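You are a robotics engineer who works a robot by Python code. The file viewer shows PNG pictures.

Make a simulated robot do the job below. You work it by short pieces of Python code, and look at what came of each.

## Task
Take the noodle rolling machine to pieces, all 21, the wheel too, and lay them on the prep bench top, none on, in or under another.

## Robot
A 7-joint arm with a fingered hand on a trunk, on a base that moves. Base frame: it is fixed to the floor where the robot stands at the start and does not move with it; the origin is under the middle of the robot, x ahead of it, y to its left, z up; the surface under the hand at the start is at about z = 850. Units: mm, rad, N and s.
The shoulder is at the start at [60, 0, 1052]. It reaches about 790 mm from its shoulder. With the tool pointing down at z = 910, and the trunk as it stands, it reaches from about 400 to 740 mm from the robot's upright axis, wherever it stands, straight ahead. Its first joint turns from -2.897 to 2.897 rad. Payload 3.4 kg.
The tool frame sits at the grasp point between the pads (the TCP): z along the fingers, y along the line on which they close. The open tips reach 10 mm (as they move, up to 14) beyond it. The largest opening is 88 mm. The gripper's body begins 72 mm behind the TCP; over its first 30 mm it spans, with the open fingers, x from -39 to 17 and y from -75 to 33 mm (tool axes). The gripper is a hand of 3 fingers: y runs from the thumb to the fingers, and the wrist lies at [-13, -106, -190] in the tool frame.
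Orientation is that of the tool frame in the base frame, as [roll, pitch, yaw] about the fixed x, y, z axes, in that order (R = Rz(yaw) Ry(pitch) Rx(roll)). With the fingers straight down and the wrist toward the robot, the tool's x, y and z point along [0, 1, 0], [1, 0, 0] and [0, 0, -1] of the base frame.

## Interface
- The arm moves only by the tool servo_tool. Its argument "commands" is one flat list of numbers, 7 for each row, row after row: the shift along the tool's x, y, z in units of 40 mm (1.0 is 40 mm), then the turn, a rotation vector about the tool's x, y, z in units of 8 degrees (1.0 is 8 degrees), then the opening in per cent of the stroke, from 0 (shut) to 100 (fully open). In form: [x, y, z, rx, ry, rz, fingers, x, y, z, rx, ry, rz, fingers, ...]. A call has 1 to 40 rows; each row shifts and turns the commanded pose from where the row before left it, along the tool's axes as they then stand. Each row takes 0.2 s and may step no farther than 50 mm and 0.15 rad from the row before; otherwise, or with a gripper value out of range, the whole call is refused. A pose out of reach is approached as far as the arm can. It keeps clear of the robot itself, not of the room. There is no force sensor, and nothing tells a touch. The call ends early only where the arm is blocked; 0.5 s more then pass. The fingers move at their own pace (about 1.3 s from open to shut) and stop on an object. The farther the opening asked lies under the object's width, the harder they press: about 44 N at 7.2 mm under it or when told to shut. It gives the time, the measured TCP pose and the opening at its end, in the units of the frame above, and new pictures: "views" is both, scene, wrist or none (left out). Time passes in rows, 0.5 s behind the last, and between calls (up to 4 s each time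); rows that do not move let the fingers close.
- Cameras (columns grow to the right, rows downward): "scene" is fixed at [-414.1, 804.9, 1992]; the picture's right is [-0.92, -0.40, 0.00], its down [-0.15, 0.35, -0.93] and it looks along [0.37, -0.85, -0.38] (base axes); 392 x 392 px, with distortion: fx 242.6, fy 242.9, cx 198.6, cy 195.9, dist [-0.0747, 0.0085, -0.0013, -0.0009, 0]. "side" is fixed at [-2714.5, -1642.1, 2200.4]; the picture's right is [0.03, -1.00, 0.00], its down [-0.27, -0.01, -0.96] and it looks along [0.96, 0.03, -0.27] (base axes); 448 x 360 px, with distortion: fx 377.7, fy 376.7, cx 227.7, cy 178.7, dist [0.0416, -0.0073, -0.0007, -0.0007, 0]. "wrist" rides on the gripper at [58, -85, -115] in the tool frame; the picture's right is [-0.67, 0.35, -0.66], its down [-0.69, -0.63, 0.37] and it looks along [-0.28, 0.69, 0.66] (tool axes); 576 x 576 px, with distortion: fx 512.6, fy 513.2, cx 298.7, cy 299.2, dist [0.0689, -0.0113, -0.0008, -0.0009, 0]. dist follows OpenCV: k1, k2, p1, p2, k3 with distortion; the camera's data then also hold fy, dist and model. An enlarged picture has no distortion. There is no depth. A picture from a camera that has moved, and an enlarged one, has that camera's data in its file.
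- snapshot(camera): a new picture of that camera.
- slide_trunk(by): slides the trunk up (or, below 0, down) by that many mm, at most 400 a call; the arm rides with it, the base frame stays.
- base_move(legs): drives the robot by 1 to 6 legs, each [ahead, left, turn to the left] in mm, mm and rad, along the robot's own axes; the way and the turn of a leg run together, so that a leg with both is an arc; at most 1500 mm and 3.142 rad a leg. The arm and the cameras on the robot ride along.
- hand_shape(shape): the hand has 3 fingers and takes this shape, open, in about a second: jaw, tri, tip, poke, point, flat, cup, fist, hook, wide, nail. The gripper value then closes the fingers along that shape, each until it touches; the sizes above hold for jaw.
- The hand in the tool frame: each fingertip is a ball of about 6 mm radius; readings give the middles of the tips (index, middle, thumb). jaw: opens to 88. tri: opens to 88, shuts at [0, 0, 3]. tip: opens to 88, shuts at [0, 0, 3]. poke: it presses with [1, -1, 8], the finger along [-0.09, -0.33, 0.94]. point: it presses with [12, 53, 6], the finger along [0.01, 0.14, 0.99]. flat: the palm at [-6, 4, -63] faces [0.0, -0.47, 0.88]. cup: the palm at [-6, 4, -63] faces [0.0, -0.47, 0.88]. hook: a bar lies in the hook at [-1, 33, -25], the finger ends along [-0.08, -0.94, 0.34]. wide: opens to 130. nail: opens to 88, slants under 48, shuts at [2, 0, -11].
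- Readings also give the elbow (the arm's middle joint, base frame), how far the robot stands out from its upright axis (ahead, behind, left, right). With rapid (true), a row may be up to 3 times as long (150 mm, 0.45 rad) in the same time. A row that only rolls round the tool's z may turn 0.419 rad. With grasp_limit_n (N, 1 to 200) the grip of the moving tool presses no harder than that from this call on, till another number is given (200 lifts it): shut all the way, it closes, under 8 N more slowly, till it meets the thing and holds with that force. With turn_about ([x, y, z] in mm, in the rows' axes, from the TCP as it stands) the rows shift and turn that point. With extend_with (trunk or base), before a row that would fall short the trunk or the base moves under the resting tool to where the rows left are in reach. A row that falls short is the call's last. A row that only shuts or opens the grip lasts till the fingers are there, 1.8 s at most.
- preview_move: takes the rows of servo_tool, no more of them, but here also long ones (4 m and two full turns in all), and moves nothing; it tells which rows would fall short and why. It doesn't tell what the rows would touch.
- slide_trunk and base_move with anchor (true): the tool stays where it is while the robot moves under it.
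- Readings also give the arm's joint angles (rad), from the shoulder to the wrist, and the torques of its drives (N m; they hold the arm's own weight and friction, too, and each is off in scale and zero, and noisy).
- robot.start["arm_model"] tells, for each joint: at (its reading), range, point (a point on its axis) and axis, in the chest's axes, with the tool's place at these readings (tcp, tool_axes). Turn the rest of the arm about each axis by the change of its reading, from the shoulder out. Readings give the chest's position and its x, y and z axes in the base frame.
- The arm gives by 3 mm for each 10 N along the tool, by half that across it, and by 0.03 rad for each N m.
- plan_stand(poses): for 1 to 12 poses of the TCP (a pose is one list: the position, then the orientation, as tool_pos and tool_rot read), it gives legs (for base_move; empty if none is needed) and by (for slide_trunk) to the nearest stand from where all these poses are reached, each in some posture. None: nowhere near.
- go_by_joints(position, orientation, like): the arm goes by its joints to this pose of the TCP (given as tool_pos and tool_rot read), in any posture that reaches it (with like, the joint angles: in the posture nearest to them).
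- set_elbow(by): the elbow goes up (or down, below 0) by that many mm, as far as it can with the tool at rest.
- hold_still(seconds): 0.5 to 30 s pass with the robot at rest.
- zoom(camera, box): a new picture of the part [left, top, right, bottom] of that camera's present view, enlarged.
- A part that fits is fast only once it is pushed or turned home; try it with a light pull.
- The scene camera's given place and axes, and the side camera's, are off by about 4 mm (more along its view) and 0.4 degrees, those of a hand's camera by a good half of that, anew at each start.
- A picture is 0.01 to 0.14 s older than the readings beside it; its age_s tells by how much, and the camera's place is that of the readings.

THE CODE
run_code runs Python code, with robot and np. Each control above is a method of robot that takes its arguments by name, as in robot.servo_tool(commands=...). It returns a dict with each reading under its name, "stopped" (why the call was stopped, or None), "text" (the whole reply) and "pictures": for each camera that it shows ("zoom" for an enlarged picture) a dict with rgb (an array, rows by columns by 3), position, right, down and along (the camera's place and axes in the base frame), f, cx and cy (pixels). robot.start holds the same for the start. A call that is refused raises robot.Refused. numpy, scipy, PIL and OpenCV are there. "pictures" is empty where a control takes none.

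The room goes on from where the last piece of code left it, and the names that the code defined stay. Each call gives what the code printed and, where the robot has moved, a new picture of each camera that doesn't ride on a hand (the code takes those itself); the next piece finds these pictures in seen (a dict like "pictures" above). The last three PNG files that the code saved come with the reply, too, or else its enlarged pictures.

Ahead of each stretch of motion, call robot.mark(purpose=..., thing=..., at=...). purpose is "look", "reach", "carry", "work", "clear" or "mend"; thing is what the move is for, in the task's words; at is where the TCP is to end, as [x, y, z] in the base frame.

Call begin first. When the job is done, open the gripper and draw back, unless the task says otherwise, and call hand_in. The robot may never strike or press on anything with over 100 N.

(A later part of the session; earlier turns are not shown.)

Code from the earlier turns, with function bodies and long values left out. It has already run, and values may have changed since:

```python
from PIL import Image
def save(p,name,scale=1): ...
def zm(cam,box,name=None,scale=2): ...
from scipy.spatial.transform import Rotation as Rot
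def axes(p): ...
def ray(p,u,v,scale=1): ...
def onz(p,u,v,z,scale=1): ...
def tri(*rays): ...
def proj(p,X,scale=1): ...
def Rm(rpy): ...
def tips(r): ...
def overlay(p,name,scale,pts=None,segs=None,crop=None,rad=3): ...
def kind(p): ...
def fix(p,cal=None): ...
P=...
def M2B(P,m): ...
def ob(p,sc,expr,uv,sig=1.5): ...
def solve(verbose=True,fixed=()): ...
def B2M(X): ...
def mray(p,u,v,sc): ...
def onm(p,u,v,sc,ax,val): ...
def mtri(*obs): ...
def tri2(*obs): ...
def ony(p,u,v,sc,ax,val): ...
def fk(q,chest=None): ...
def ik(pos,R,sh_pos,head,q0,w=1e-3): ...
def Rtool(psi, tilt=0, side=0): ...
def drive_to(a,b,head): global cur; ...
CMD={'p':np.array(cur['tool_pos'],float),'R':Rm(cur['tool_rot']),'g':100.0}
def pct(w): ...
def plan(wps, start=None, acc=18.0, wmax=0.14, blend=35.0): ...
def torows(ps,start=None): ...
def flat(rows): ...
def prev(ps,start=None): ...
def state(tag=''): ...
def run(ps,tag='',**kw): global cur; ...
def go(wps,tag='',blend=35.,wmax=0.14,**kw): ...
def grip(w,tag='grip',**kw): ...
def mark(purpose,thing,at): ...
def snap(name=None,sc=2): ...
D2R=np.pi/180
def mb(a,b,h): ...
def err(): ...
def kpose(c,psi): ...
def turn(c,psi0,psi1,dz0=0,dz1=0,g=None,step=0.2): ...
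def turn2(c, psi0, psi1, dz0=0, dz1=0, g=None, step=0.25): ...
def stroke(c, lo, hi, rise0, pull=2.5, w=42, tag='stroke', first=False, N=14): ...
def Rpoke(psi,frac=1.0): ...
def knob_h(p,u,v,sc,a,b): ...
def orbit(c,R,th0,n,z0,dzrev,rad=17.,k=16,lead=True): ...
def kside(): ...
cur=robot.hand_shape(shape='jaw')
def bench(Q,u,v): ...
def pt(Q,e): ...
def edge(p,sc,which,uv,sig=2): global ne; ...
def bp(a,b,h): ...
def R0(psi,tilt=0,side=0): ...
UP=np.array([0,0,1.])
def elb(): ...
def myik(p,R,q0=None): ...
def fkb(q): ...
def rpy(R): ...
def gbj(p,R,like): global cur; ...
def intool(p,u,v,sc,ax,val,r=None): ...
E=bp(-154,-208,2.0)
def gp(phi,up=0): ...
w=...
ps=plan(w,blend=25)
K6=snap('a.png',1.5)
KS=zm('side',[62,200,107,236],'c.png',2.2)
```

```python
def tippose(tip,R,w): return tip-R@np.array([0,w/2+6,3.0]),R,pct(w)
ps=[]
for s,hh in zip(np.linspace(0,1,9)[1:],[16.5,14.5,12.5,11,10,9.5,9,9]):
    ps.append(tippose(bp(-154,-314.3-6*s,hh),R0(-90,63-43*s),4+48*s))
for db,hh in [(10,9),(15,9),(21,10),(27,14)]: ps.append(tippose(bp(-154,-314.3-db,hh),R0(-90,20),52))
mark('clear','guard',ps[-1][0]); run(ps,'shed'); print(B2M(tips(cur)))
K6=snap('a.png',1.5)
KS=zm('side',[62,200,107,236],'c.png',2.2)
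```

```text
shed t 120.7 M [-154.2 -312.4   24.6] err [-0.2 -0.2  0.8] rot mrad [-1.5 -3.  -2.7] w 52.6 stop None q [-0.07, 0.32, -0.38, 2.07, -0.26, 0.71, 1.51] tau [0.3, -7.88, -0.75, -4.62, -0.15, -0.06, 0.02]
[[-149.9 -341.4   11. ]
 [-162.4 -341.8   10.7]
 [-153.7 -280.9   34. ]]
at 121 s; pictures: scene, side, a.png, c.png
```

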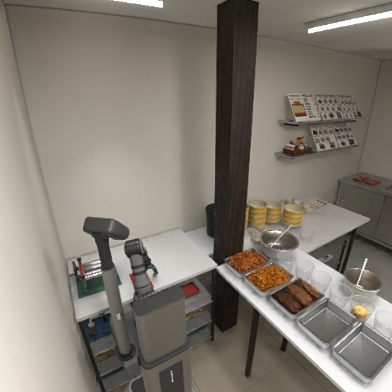

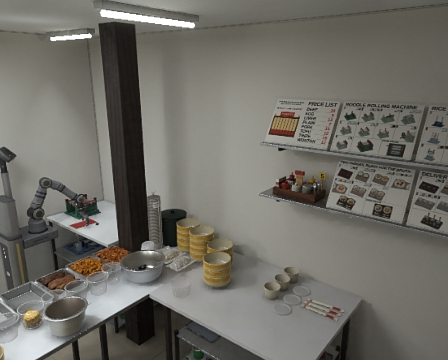

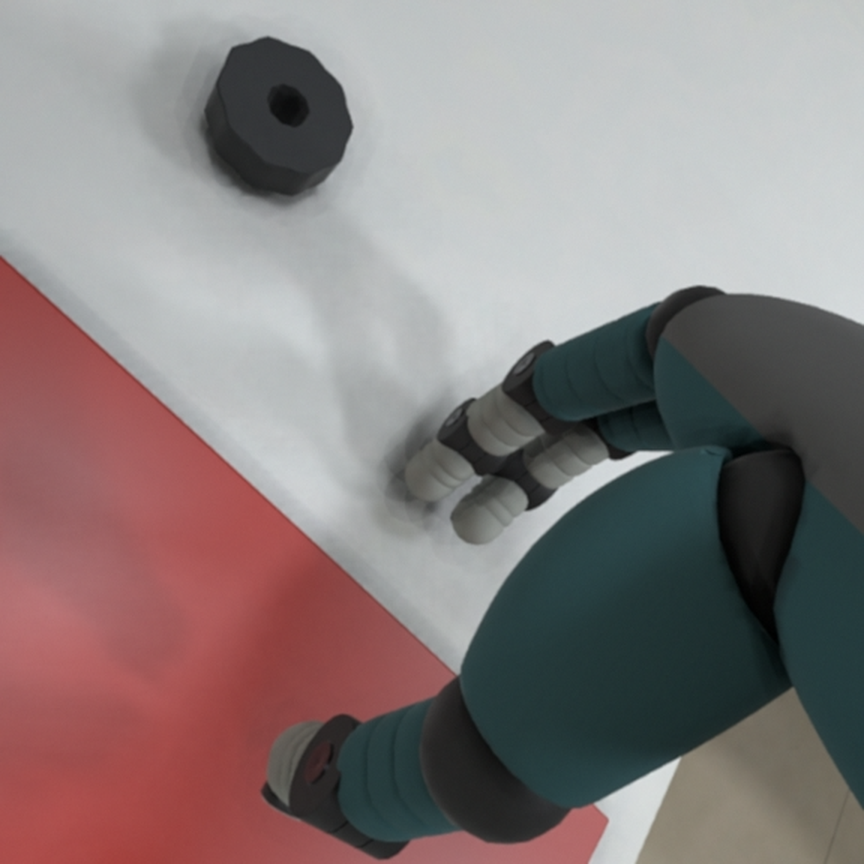

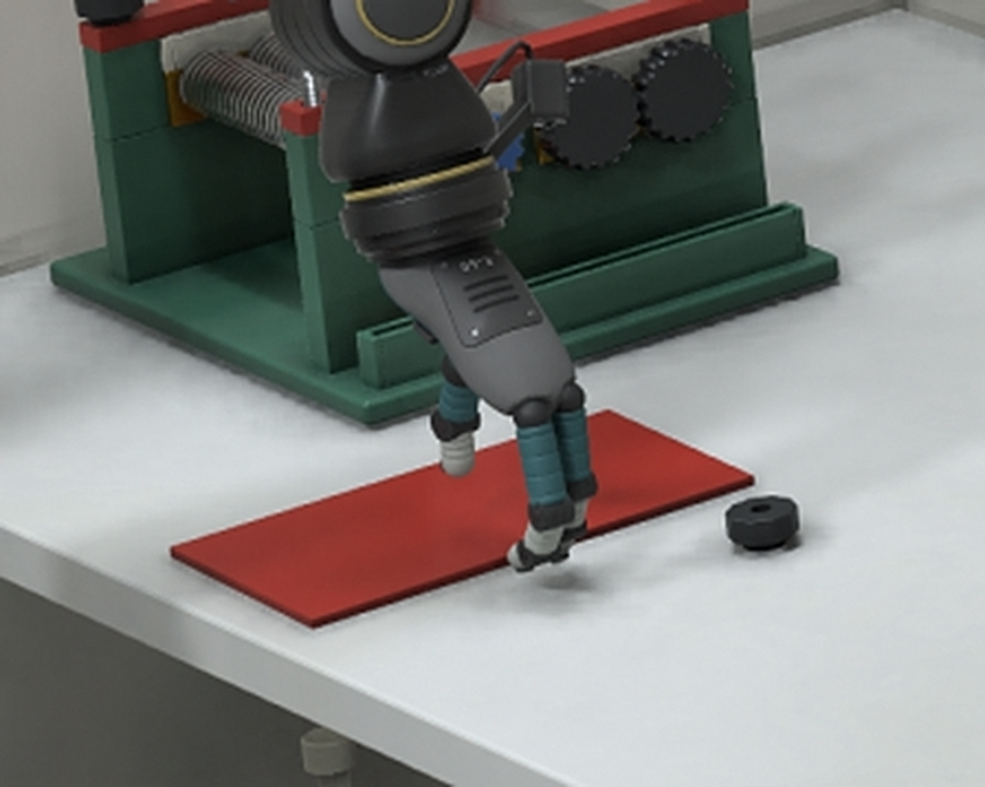

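```python
for uv in [(171,549),(314,622),(754,478),(610,410)]: print(B2M(onz(fix(KS),*uv,854.5,2.2)))
R=Rtool(-90*D2R); tg=mb(-20,-P['LB'],129)
mark('reach','noodle rolling machine',tg)
go([(CMD['p']+UP*60,None,None,40),(bp(-110,-240,190),R0(-90,10),40,45),(tg+UP*50,R,34,40),(tg+UP*12,R,34,20),(tg,R,34,9)],'reach')
K7=snap(); overlay(fix(K7),'a.png',1.5,tips(cur),[[mb(-100,-P['LB']-P['wb'],P['hb1']),mb(100,-P['LB']-P['wb'],P['hb1'])]])
grip(0,grasp_limit_n=44); print(cur['fingertips'])
SA=zm('side',[60,185,108,225])
dv=mb(-15,-45,0)-mb(0,0,0); dv/=np.linalg.norm(dv)
mark('work','noodle rolling machine',tg+dv*47)
go([(tg+dv*10,None,None,3)],'pull'); print(cur['fingertips'])
SB=zm('side',[60,185,108,225]); 
Image.fromarray(np.dstack([SA['rgb'][...,1],SB['rgb'][...,1],SB['rgb'][...,1]])).resize((985,787),Image.LANCZOS).save('b.png')
```

```text
[-239.5 -199.7    0.5]
[-241.5 -316.2    0.5]
[ -42.5 -317.8    0.5]
[ -39.5 -201.     0.5]
reach t 124.8 M [-20.9 -85.7 129.2] err [-0.9  0.   0.2] rot mrad [-2.6  3.   1.3] w 33.6 stop None q [-0.49, 0.79, -0.2, 1.02, -0.46, 1.59, 1.99] tau [0.02, -12.71, -1.06, -5.0, -0.5, 0.02, 0.05]
grip t 126.3 M [-21.2 -85.5 129. ] err [-1.2  0.3 -0. ] rot mrad [-4.6  3.   1.3] w 10.9 stop None q [-0.49, 0.79, -0.2, 1.02, -0.46, 1.59, 1.99] tau [0.23, -12.43, -1.33, -5.92, -0.76, 0.0, 0.04]
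[[4.9, 12.0, 2.5], [-8.0, 12.6, 2.8], [1.4, -11.7, 1.2]]
pull t 127.7 M [-22.  -88.9 129. ] err [ 1.1  6.4 -0. ] rot mrad [ 6.6 -3.   9.3] w 8.8 stop None q [-0.49, 0.76, -0.2, 1.07, -0.46, 1.56, 1.98] tau [7.08, -11.53, -5.86, -2.71, -2.69, 1.91, 0.1]
[[6.6, 9.2, 2.2], [-4.6, 10.2, 2.0], [2.0, -14.5, 2.7]]
at 128 s; pictures: scene, side, a.png, b.png
```

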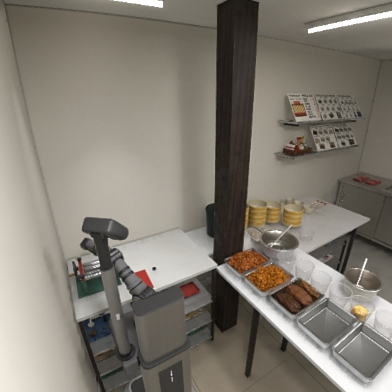

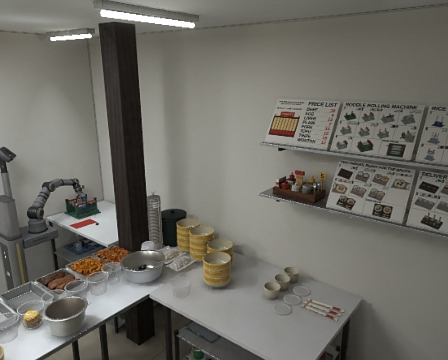

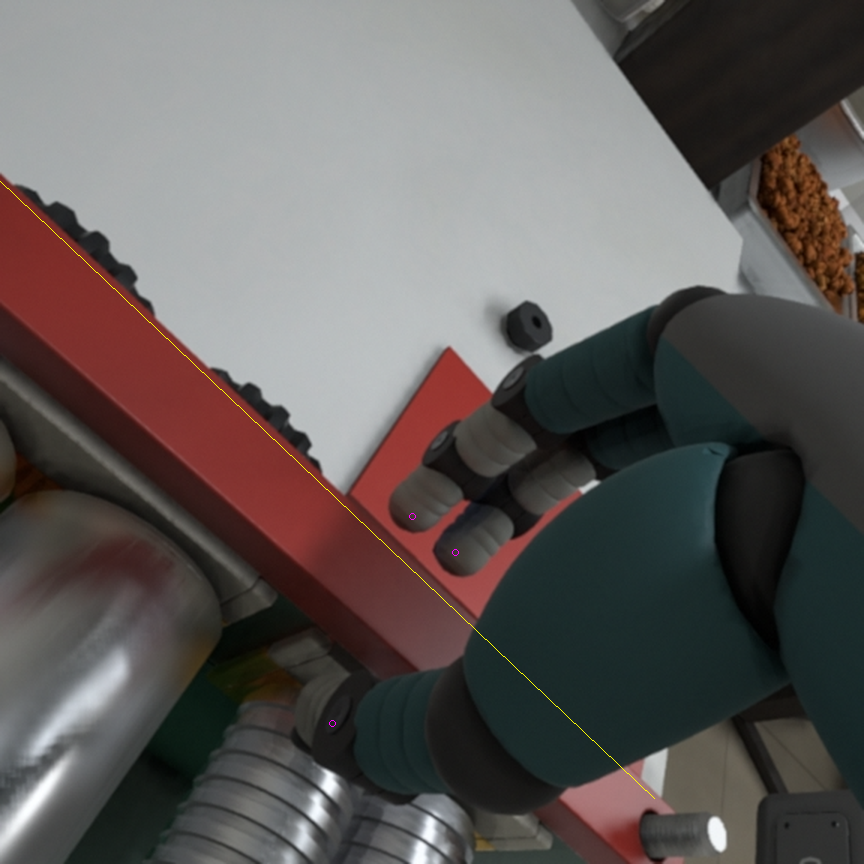

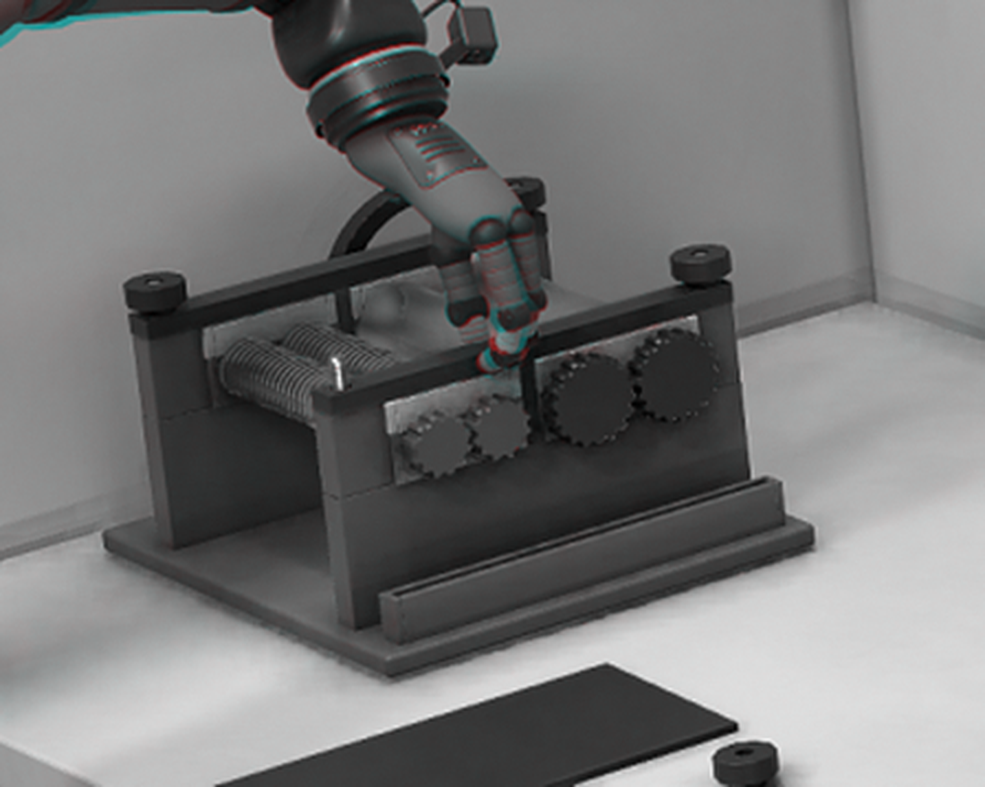

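```python
TAU0=np.array([0.02,-12.71,-1.06,-5.0,-0.5,0.02,0.05])
def force(tau0):
    q=cur['joint angles']; p,R,J,AX=fk(q); Jv=np.cross(AX,p-J)/1000
    w=np.array([1,1,1,1,2,2,2.]); F=np.linalg.lstsq(Jv*w[:,None],(np.array(cur['joint torques'])-tau0)*w,rcond=None)[0]
    return Rot.from_euler('z',cur['robot x, y, heading'][2]-P['yaw']).apply(F)
print(force(TAU0))
def diff(A,B_,name,sc=2.2):
    im=Image.fromarray(np.dstack([A['rgb'][...,1],B_['rgb'][...,1],B_['rgb'][...,1]])); im.resize((int(im.width*sc),int(im.height*sc)),Image.LANCZOS).save(name)
go([(tg+dv*22,None,None,3)],'pull'); print(cur['fingertips'],force(TAU0))
SB=zm('side',[60,185,108,225]); diff(SA,SB,'b.png'); snap('a.png',1.5);
```

```text
[ -2.9 -14.5  -0.7]
pull t 129.0 M [-22.9 -94.  128.6] err [ 4.  12.7 -0.4] rot mrad [18.6 -4.9 13.3] w 7.2 stop None q [-0.48, 0.72, -0.2, 1.12, -0.46, 1.53, 1.98] tau [13.38, -9.68, -10.51, 1.51, -4.5, 4.14, -0.01]
[[4.6, 3.9, 0.5], [-6.3, 5.2, 0.2], [3.4, -19.7, 3.0]] [ -8.8 -28.6  -3.4]
at 129 s; pictures: scene, side, b.png, a.png
```

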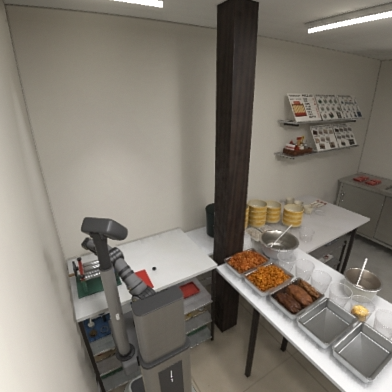

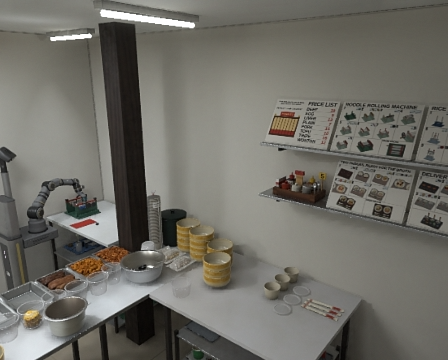

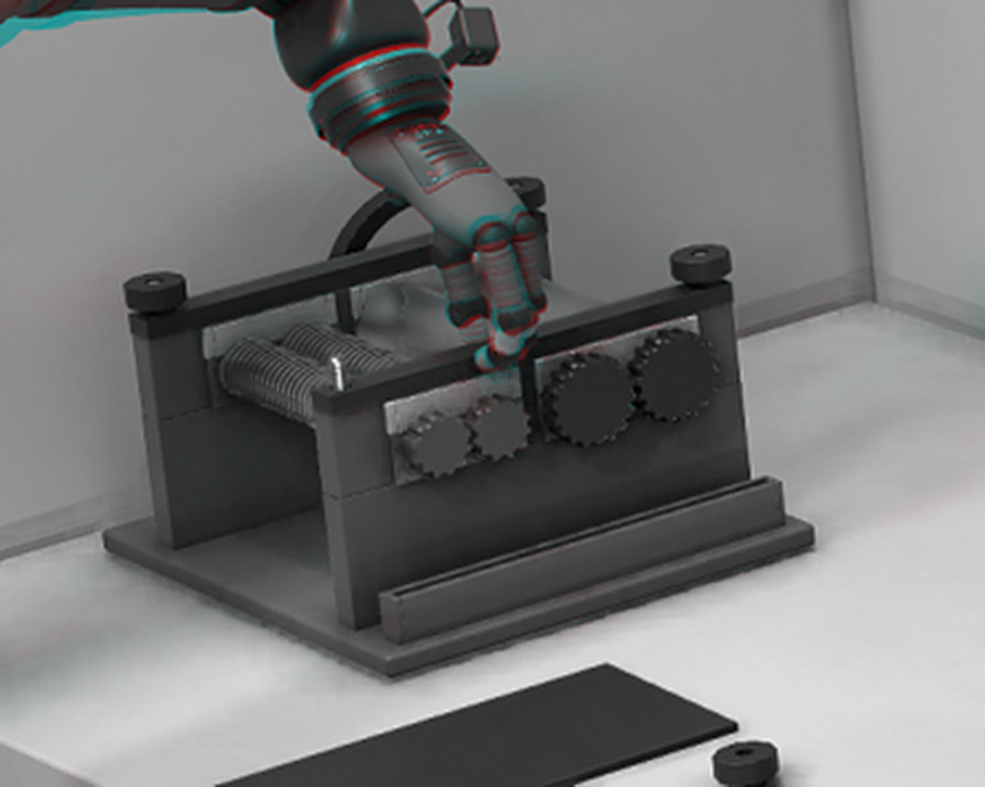

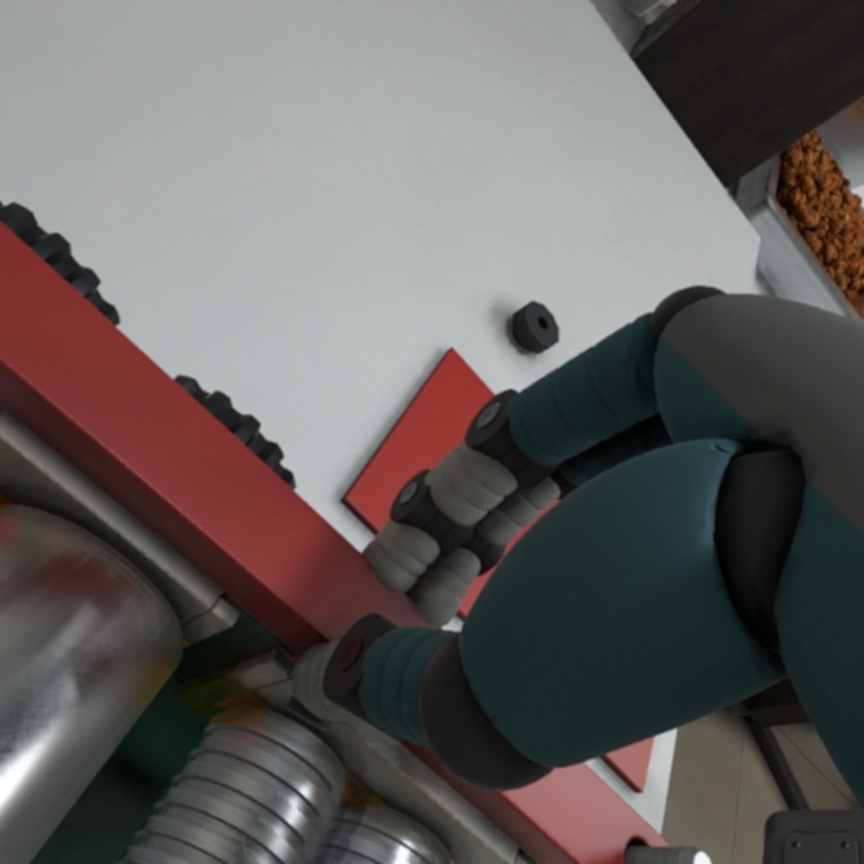

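```python
go([(tg+dv*33,None,None,3)],'pull'); print(cur['fingertips'],force(TAU0))
SB=zm('side',[60,185,108,225]); diff(SA,SB,'b.png'); snap('a.png',1.5);
```

```text
pull t 130.4 M [ -27.4 -100.7  130.2] err [ 3.1 16.4  1.2] rot mrad [15.7 -6.8 19.3] w 6.9 stop None q [-0.48, 0.69, -0.21, 1.18, -0.46, 1.5, 1.98] tau [17.17, -6.64, -13.86, 3.86, -5.52, 4.86, 0.11]
[[4.5, -4.4, -3.1], [-9.4, -2.4, -3.9], [7.8, -26.4, 3.0]] [ -8.8 -37.2  -8.8]
at 130 s; pictures: scene, side, b.png, a.png
```

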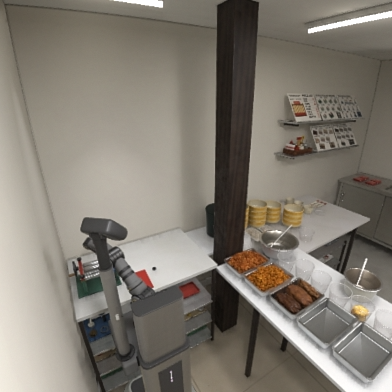

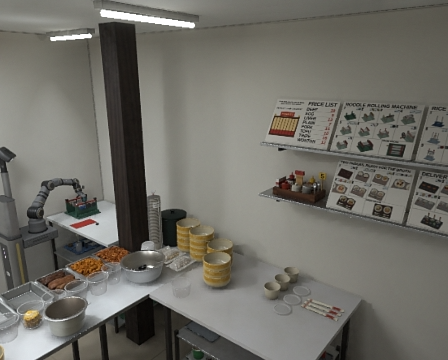

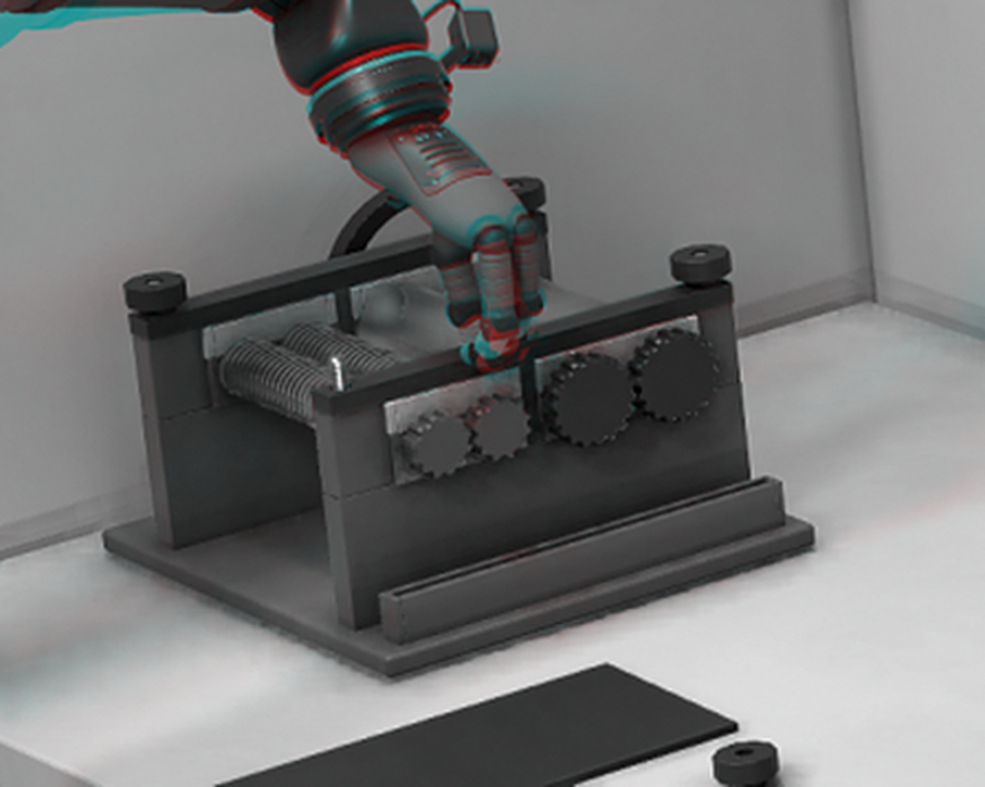

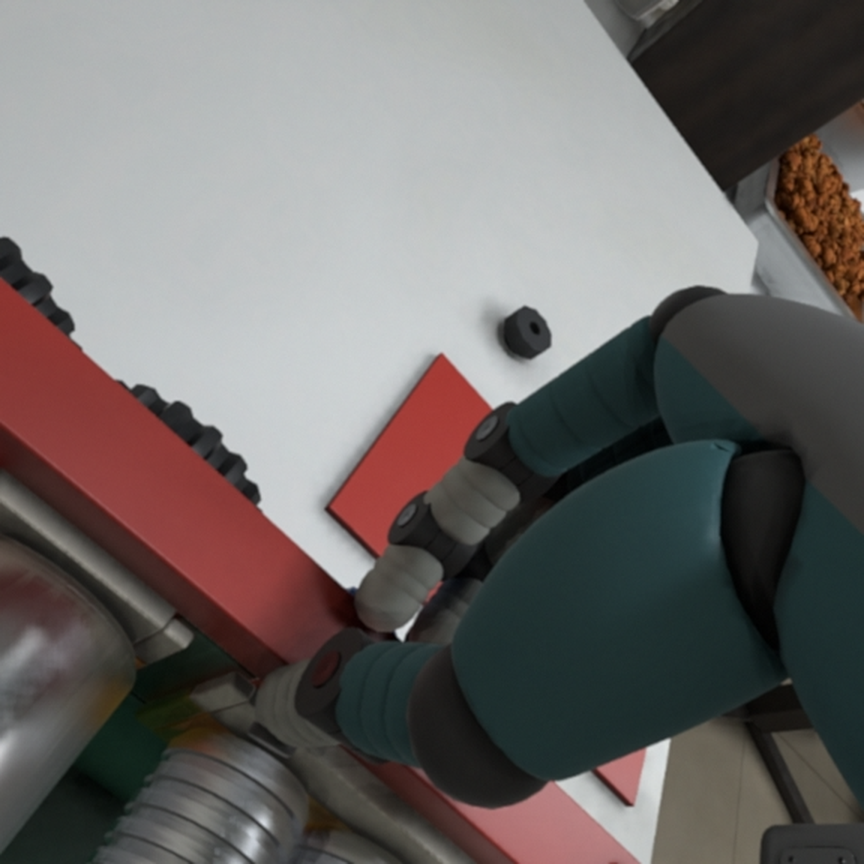

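```python
mark('clear','noodle rolling machine',tg+UP*45)
go([(tg+dv*1,None,None,12)],'ease'); grip(34,'open')
Rp=Rpoke(10*D2R,0.4); TIP=np.array([1.8,-0.5,2.0]); th0=np.pi*0.75
def tipat(c,R,th,r,z): return c+[r*np.cos(th+P['yaw']),r*np.sin(th+P['yaw']),z]-R@TIP
kt=mb(P['LA'],-P['LB'],P['hk']-5.0)
s0=tipat(kt,Rp,th0,25,0)
mark('reach','back right knob',s0)
go([(tg+UP*35,None,None,25),(s0+UP*45,Rp,None,40)],'over')
cur=robot.hand_shape(shape='poke'); CMD['g']=100.
go([(s0,None,None,12)],'down'); print(cur['fingertips'])
H0=zm('side',[85,188,105,204])
mark('work','back right knob',s0)
ps=orbit(kt,Rp,th0,1,0,1.5,rad=15); run(ps,'orbit'); print(cur['fingertips'],elb())
H1=zm('side',[85,188,105,204]); Image.fromarray(np.hstack([H0['rgb'],H1['rgb']])).resize((1792,716),Image.LANCZOS).save('b.png'); G=zm('wrist',[160,260,400,500],'a.png',1.5)
```

```text
ease t 131.9 M [-21.9 -94.3 133.5] err [-1.6 -7.6  4.5] rot mrad [-5.6  0.  -1.7] w 7.3 stop None q [-0.49, 0.78, -0.21, 1.03, -0.46, 1.59, 1.98] tau [-4.66, -8.56, 3.12, -5.12, 1.84, -1.78, 0.13]
open t 133.7 M [-20.  -87.6 130.2] err [ 0.4 -0.9  1.2] rot mrad [ 1.6 -2.  -0.7] w 34.6 stop None q [-0.49, 0.79, -0.2, 1.02, -0.45, 1.59, 1.99] tau [-0.15, -12.33, -0.93, -5.27, -0.47, 0.07, 0.05]
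over t 137.4 M [ 79.3 -71.  190.2] err [-0.9 -1.1  0.7] rot mrad [ 3.5 -0.2 -0.5] w 34.4 stop None q [0.09, 0.54, 0.33, 1.3, -0.25, 0.55, 0.16] tau [0.22, -10.55, 1.31, -5.99, 0.06, -0.52, 0.03]
down t 140.6 M [ 79.3 -70.3 144.5] err [-0.9 -0.4 -0. ] rot mrad [ 3.5 -0.2 -1.5] w 0.2 stop None q [0.08, 0.58, 0.3, 1.39, -0.27, 0.42, 0.18] tau [-0.43, -10.72, 0.9, -5.57, -0.06, -0.6, 0.09]
[[1.9, 0.7, 3.5], [-7.3, -2.6, -38.9], [5.7, -2.7, -34.1]]
orbit t 144.4 M [ 86.6 -72.3 145. ] err [-0.6  4.6 -1. ] rot mrad [-1.8  0.8  3.5] w 0.2 stop None q [0.11, 0.61, 0.34, 1.35, -0.3, 0.45, 0.18] tau [4.31, -11.95, -2.1, -5.77, -0.8, -0.24, -0.09]
[[1.7, -3.5, 0.4], [-7.3, -2.6, -38.9], [5.7, -2.7, -34.1]] [-332.5 -192.2  395.9]
at 145 s; pictures: scene, side, b.png, a.png
```

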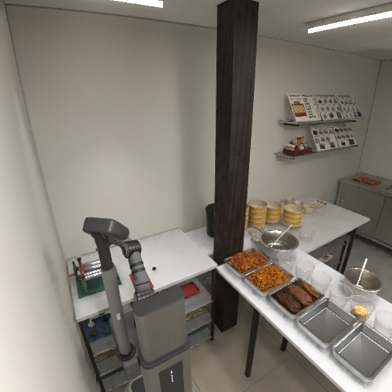

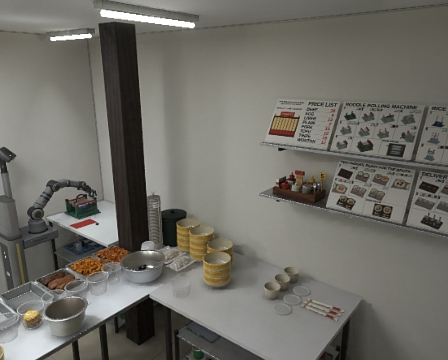

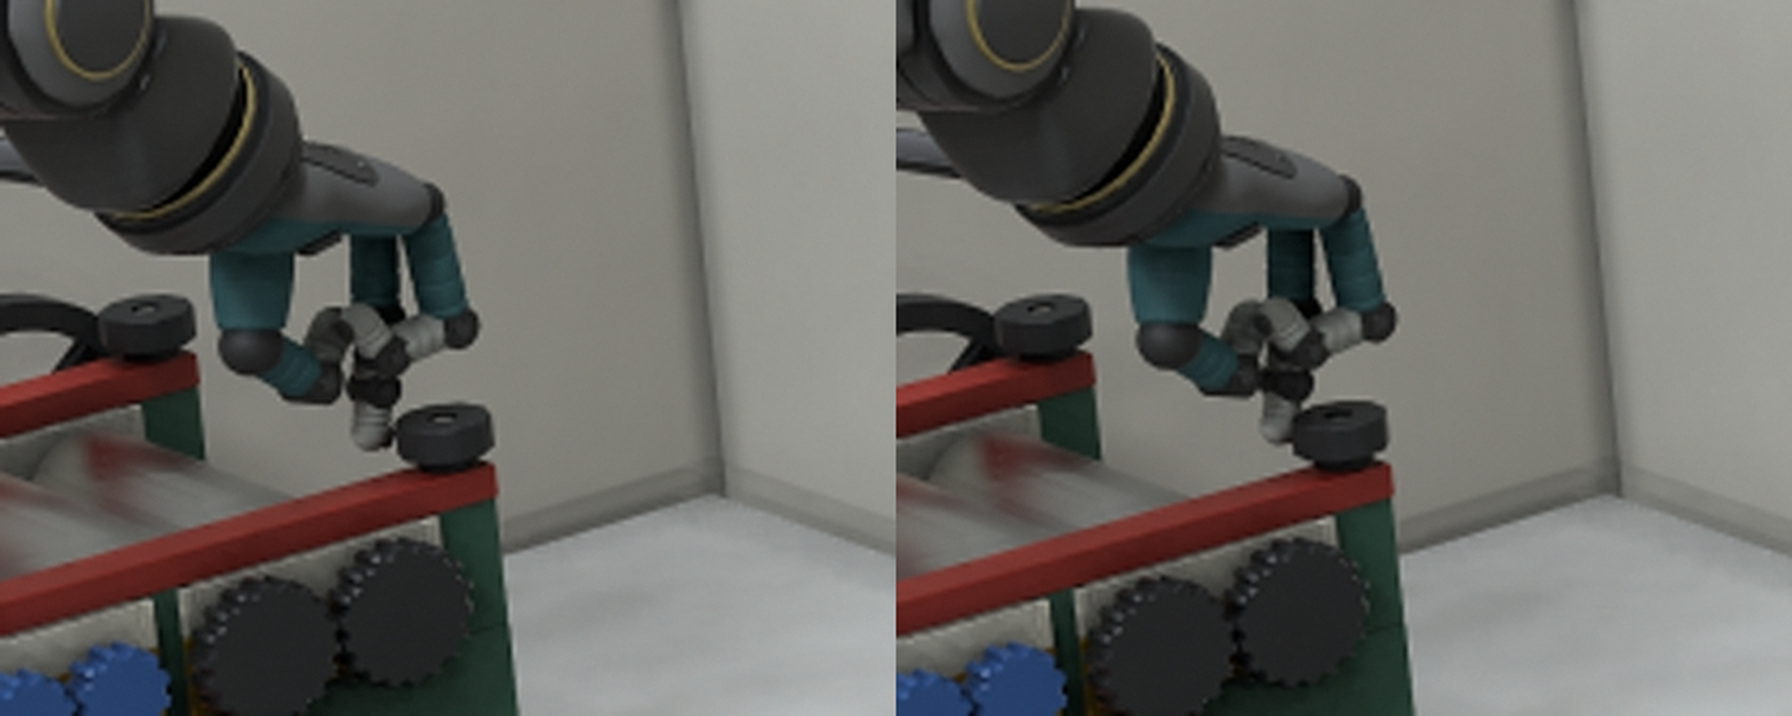

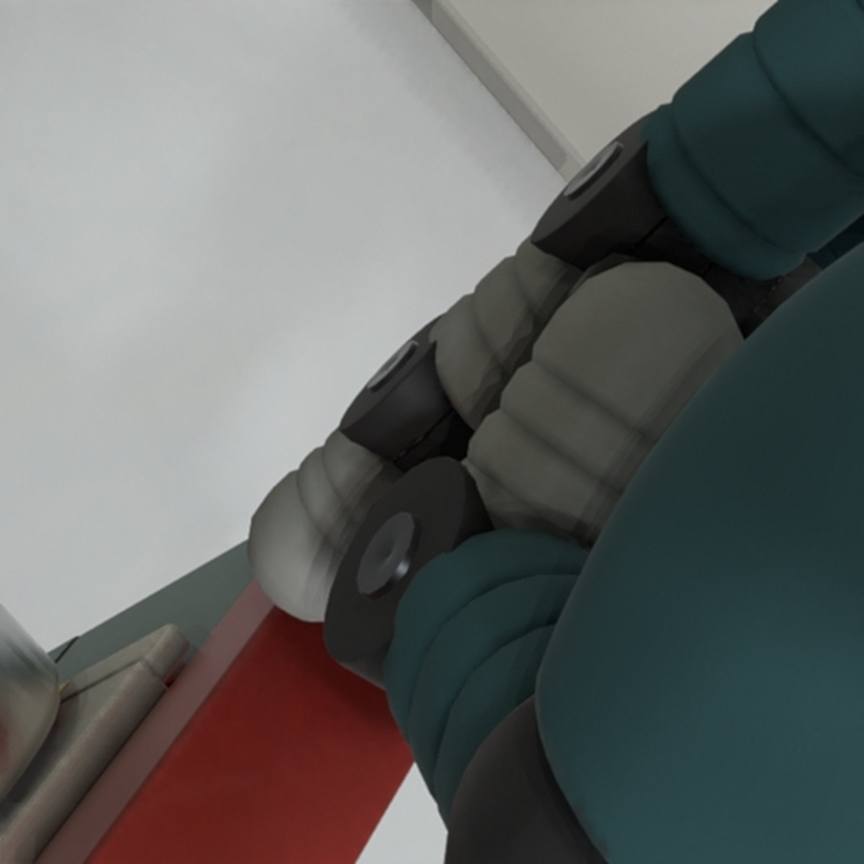

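```python
ps=orbit(kt,Rp,th0,2.5,1.2,1.3,rad=15.3,lead=False); run(ps,'orbit'); print(cur['fingertips'],elb())
H1=zm('side',[85,188,105,204]); Image.fromarray(np.hstack([H0['rgb'],H1['rgb']])).resize((1792,716),Image.LANCZOS).save('b.png'); G=zm('wrist',[100,280,340,520],'a.png',1.5)
```

```text
orbit t 153.4 M [109.7 -98.6 149.9] err [ 1.  -0.3  0.9] rot mrad [-4.5  4.4  0.7] w 0.2 stop None q [0.16, 0.68, 0.36, 1.21, -0.26, 0.51, 0.08] tau [-0.03, -11.61, 1.3, -6.01, 0.02, -0.55, 0.04]
[[0.8, 3.8, 3.7], [-7.3, -2.6, -38.9], [5.7, -2.7, -34.1]] [-318.3 -200.1  380.2]
at 153 s; pictures: scene, side, b.png, a.png
```

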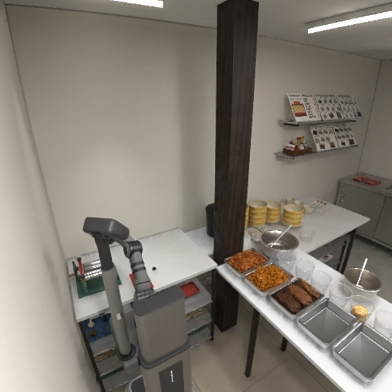

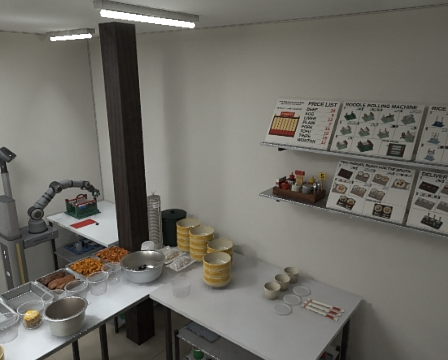

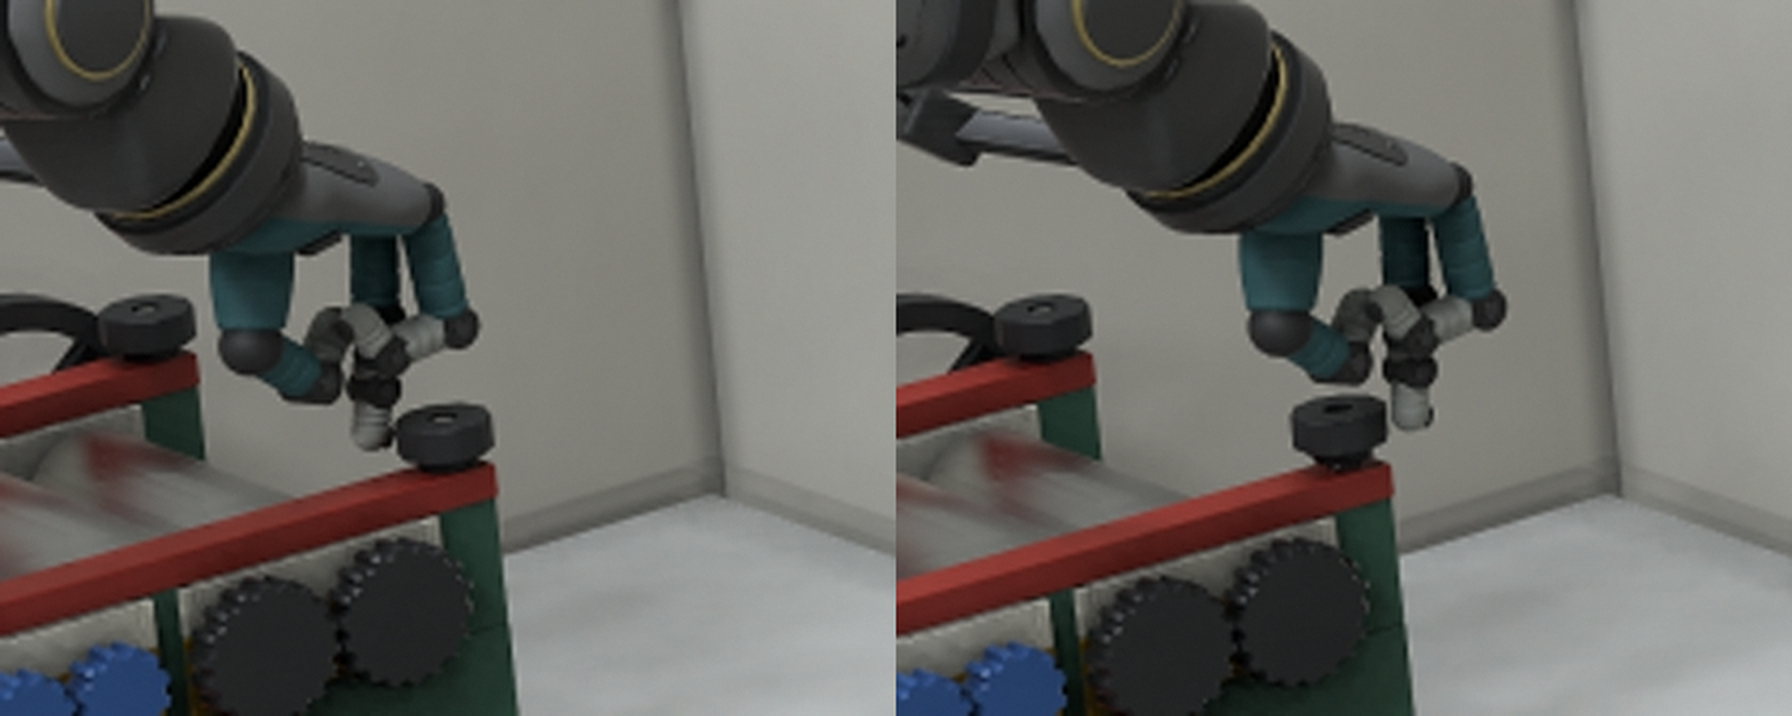

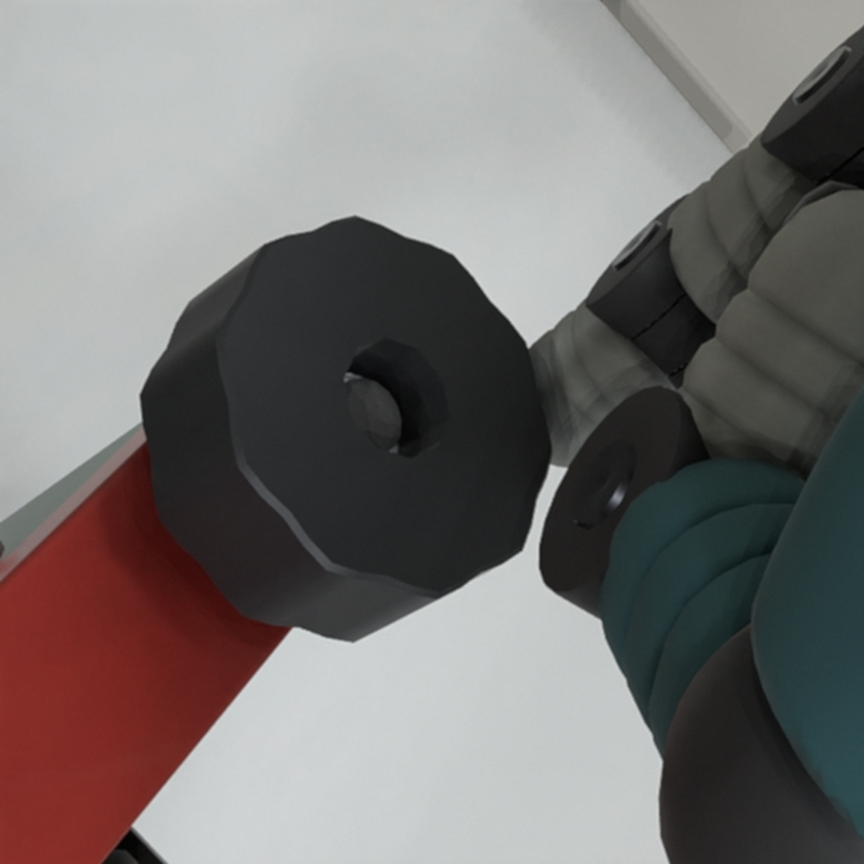

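```python
def orbit(c,R,th0,n,z0,z1,ry=11.5,rx=14.5,k=16,lead=True):
    # ellipse in the hand's level axes; th is measured in the machine frame
    y=R[:,1]*[1,1,0]; y/=np.linalg.norm(y); x=np.array([-y[1],y[0],0]); psi=np.arctan2(y[1],y[0])-P['yaw']
    out=[]; m=int(round(n*k))
    for i in range(1,m+1):
        th=th0+2*np.pi*i/k-psi; e=4.0 if (lead and i==1) else 0
        out.append((c+y*(ry+e)*np.cos(th)+x*(rx+e)*np.sin(th)+UP*min(z0+(z1-z0)*i/m,4.3)-R@TIP,R,100.))
    return out
ps=orbit(kt,Rp,th0+np.pi,2,2.8,5,lead=False); run(ps,'orbit'); print(cur['fingertips'],elb())
H1=zm('side',[85,188,105,204]); Image.fromarray(np.hstack([H0['rgb'],H1['rgb']])).resize((1792,716),Image.LANCZOS).save('b.png'); G=zm('wrist',[100,280,340,520],'a.png',1.5)
```

```text
orbit t 160.5 M [ 105.7 -102.6  150.3] err [-0.8 -4.5  1.5] rot mrad [-2.1  2.8  0.6] w 0.2 stop None q [0.16, 0.67, 0.35, 1.23, -0.24, 0.5, 0.07] tau [-3.1, -10.79, 2.9, -5.49, 0.45, -0.7, 0.22]
[[2.5, -3.0, 2.1], [-7.3, -2.6, -38.9], [5.7, -2.7, -34.1]] [-320.1 -203.2  380.5]
at 161 s; pictures: scene, side, b.png, a.png
```

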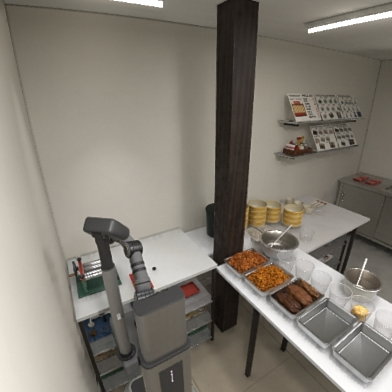

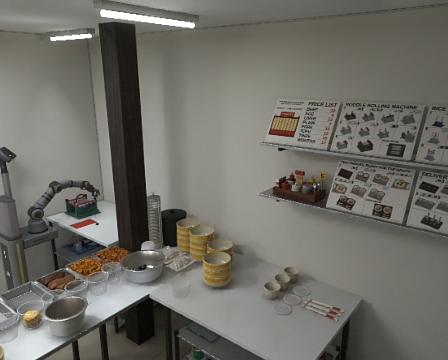

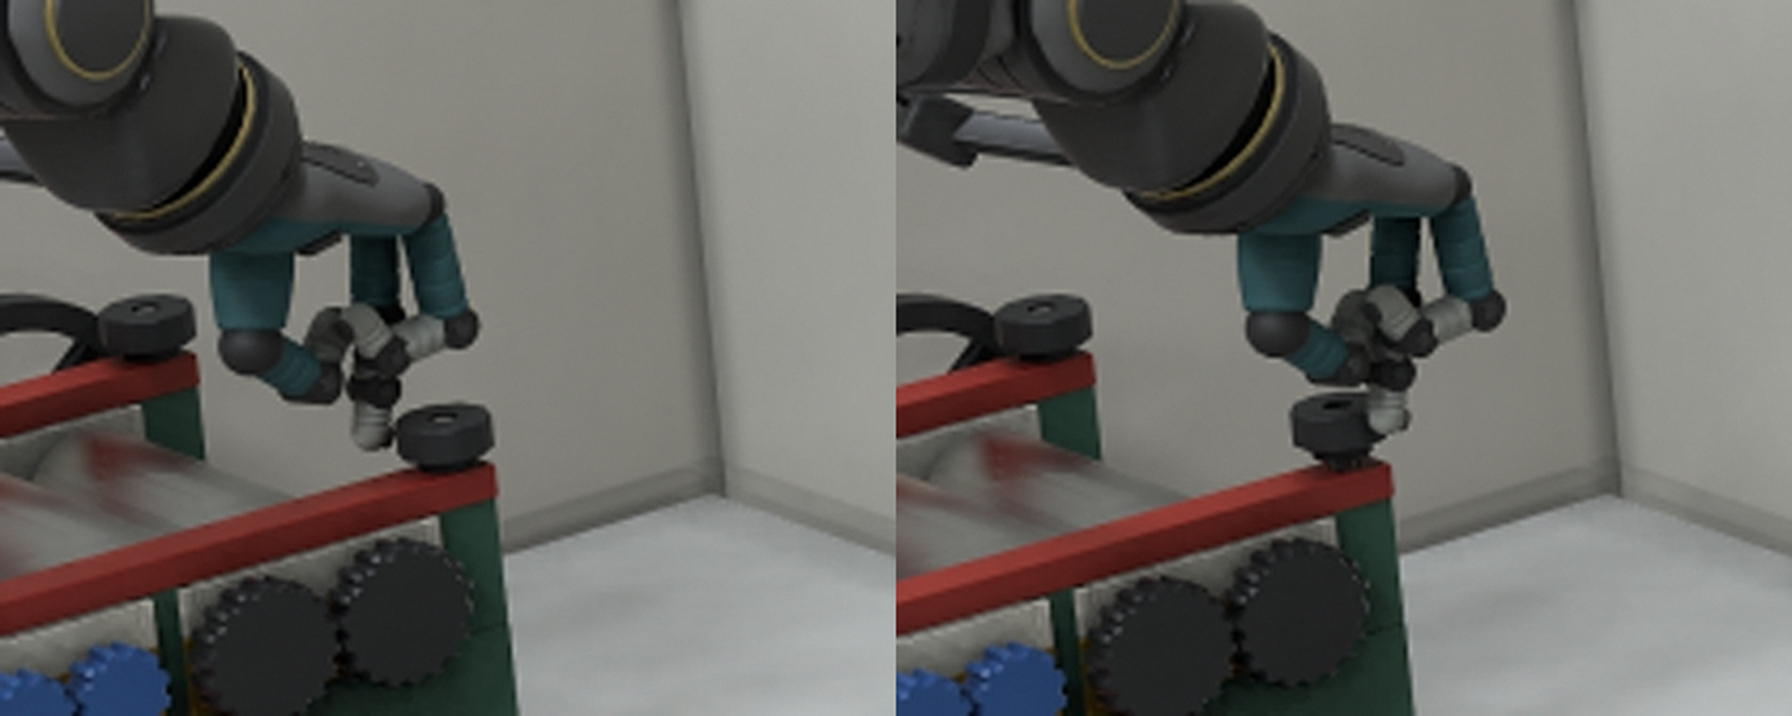

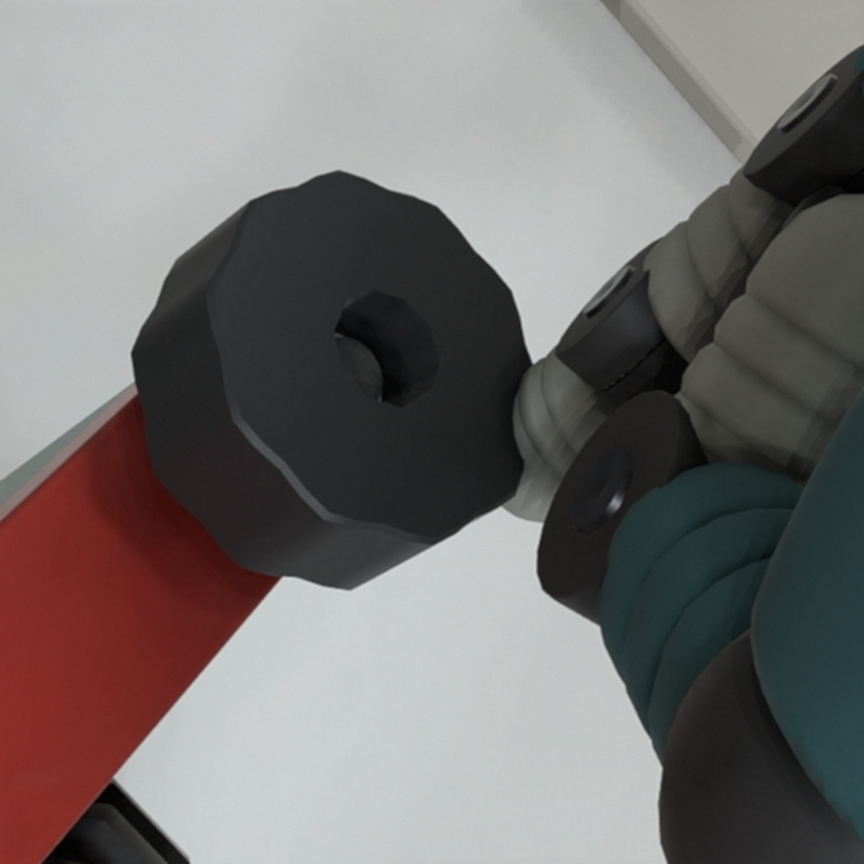

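```python
ps=orbit(kt,Rp,th0+np.pi,2,1.6,2.6,ry=13.5,rx=16.5,lead=True); run(ps,'orbit'); print(cur['fingertips'],elb())
H1=zm('side',[85,188,105,204]); Image.fromarray(np.hstack([H0['rgb'],H1['rgb']])).resize((1792,716),Image.LANCZOS).save('b.png'); G=zm('wrist',[100,280,340,520],'a.png',1.5)
```

```text
orbit t 167.5 M [ 107.6 -100.6  147.1] err [-0.3 -1.1 -0. ] rot mrad [-5.5  4.3 -0.3] w 0.2 stop None q [0.18, 0.68, 0.38, 1.23, -0.28, 0.5, 0.09] tau [-0.56, -11.5, 1.34, -5.97, -0.01, -0.54, 0.09]
[[1.9, 1.2, 2.9], [-7.3, -2.6, -38.9], [5.7, -2.7, -34.1]] [-317.4 -207.5  381.6]
at 168 s; pictures: scene, side, b.png, a.png
```

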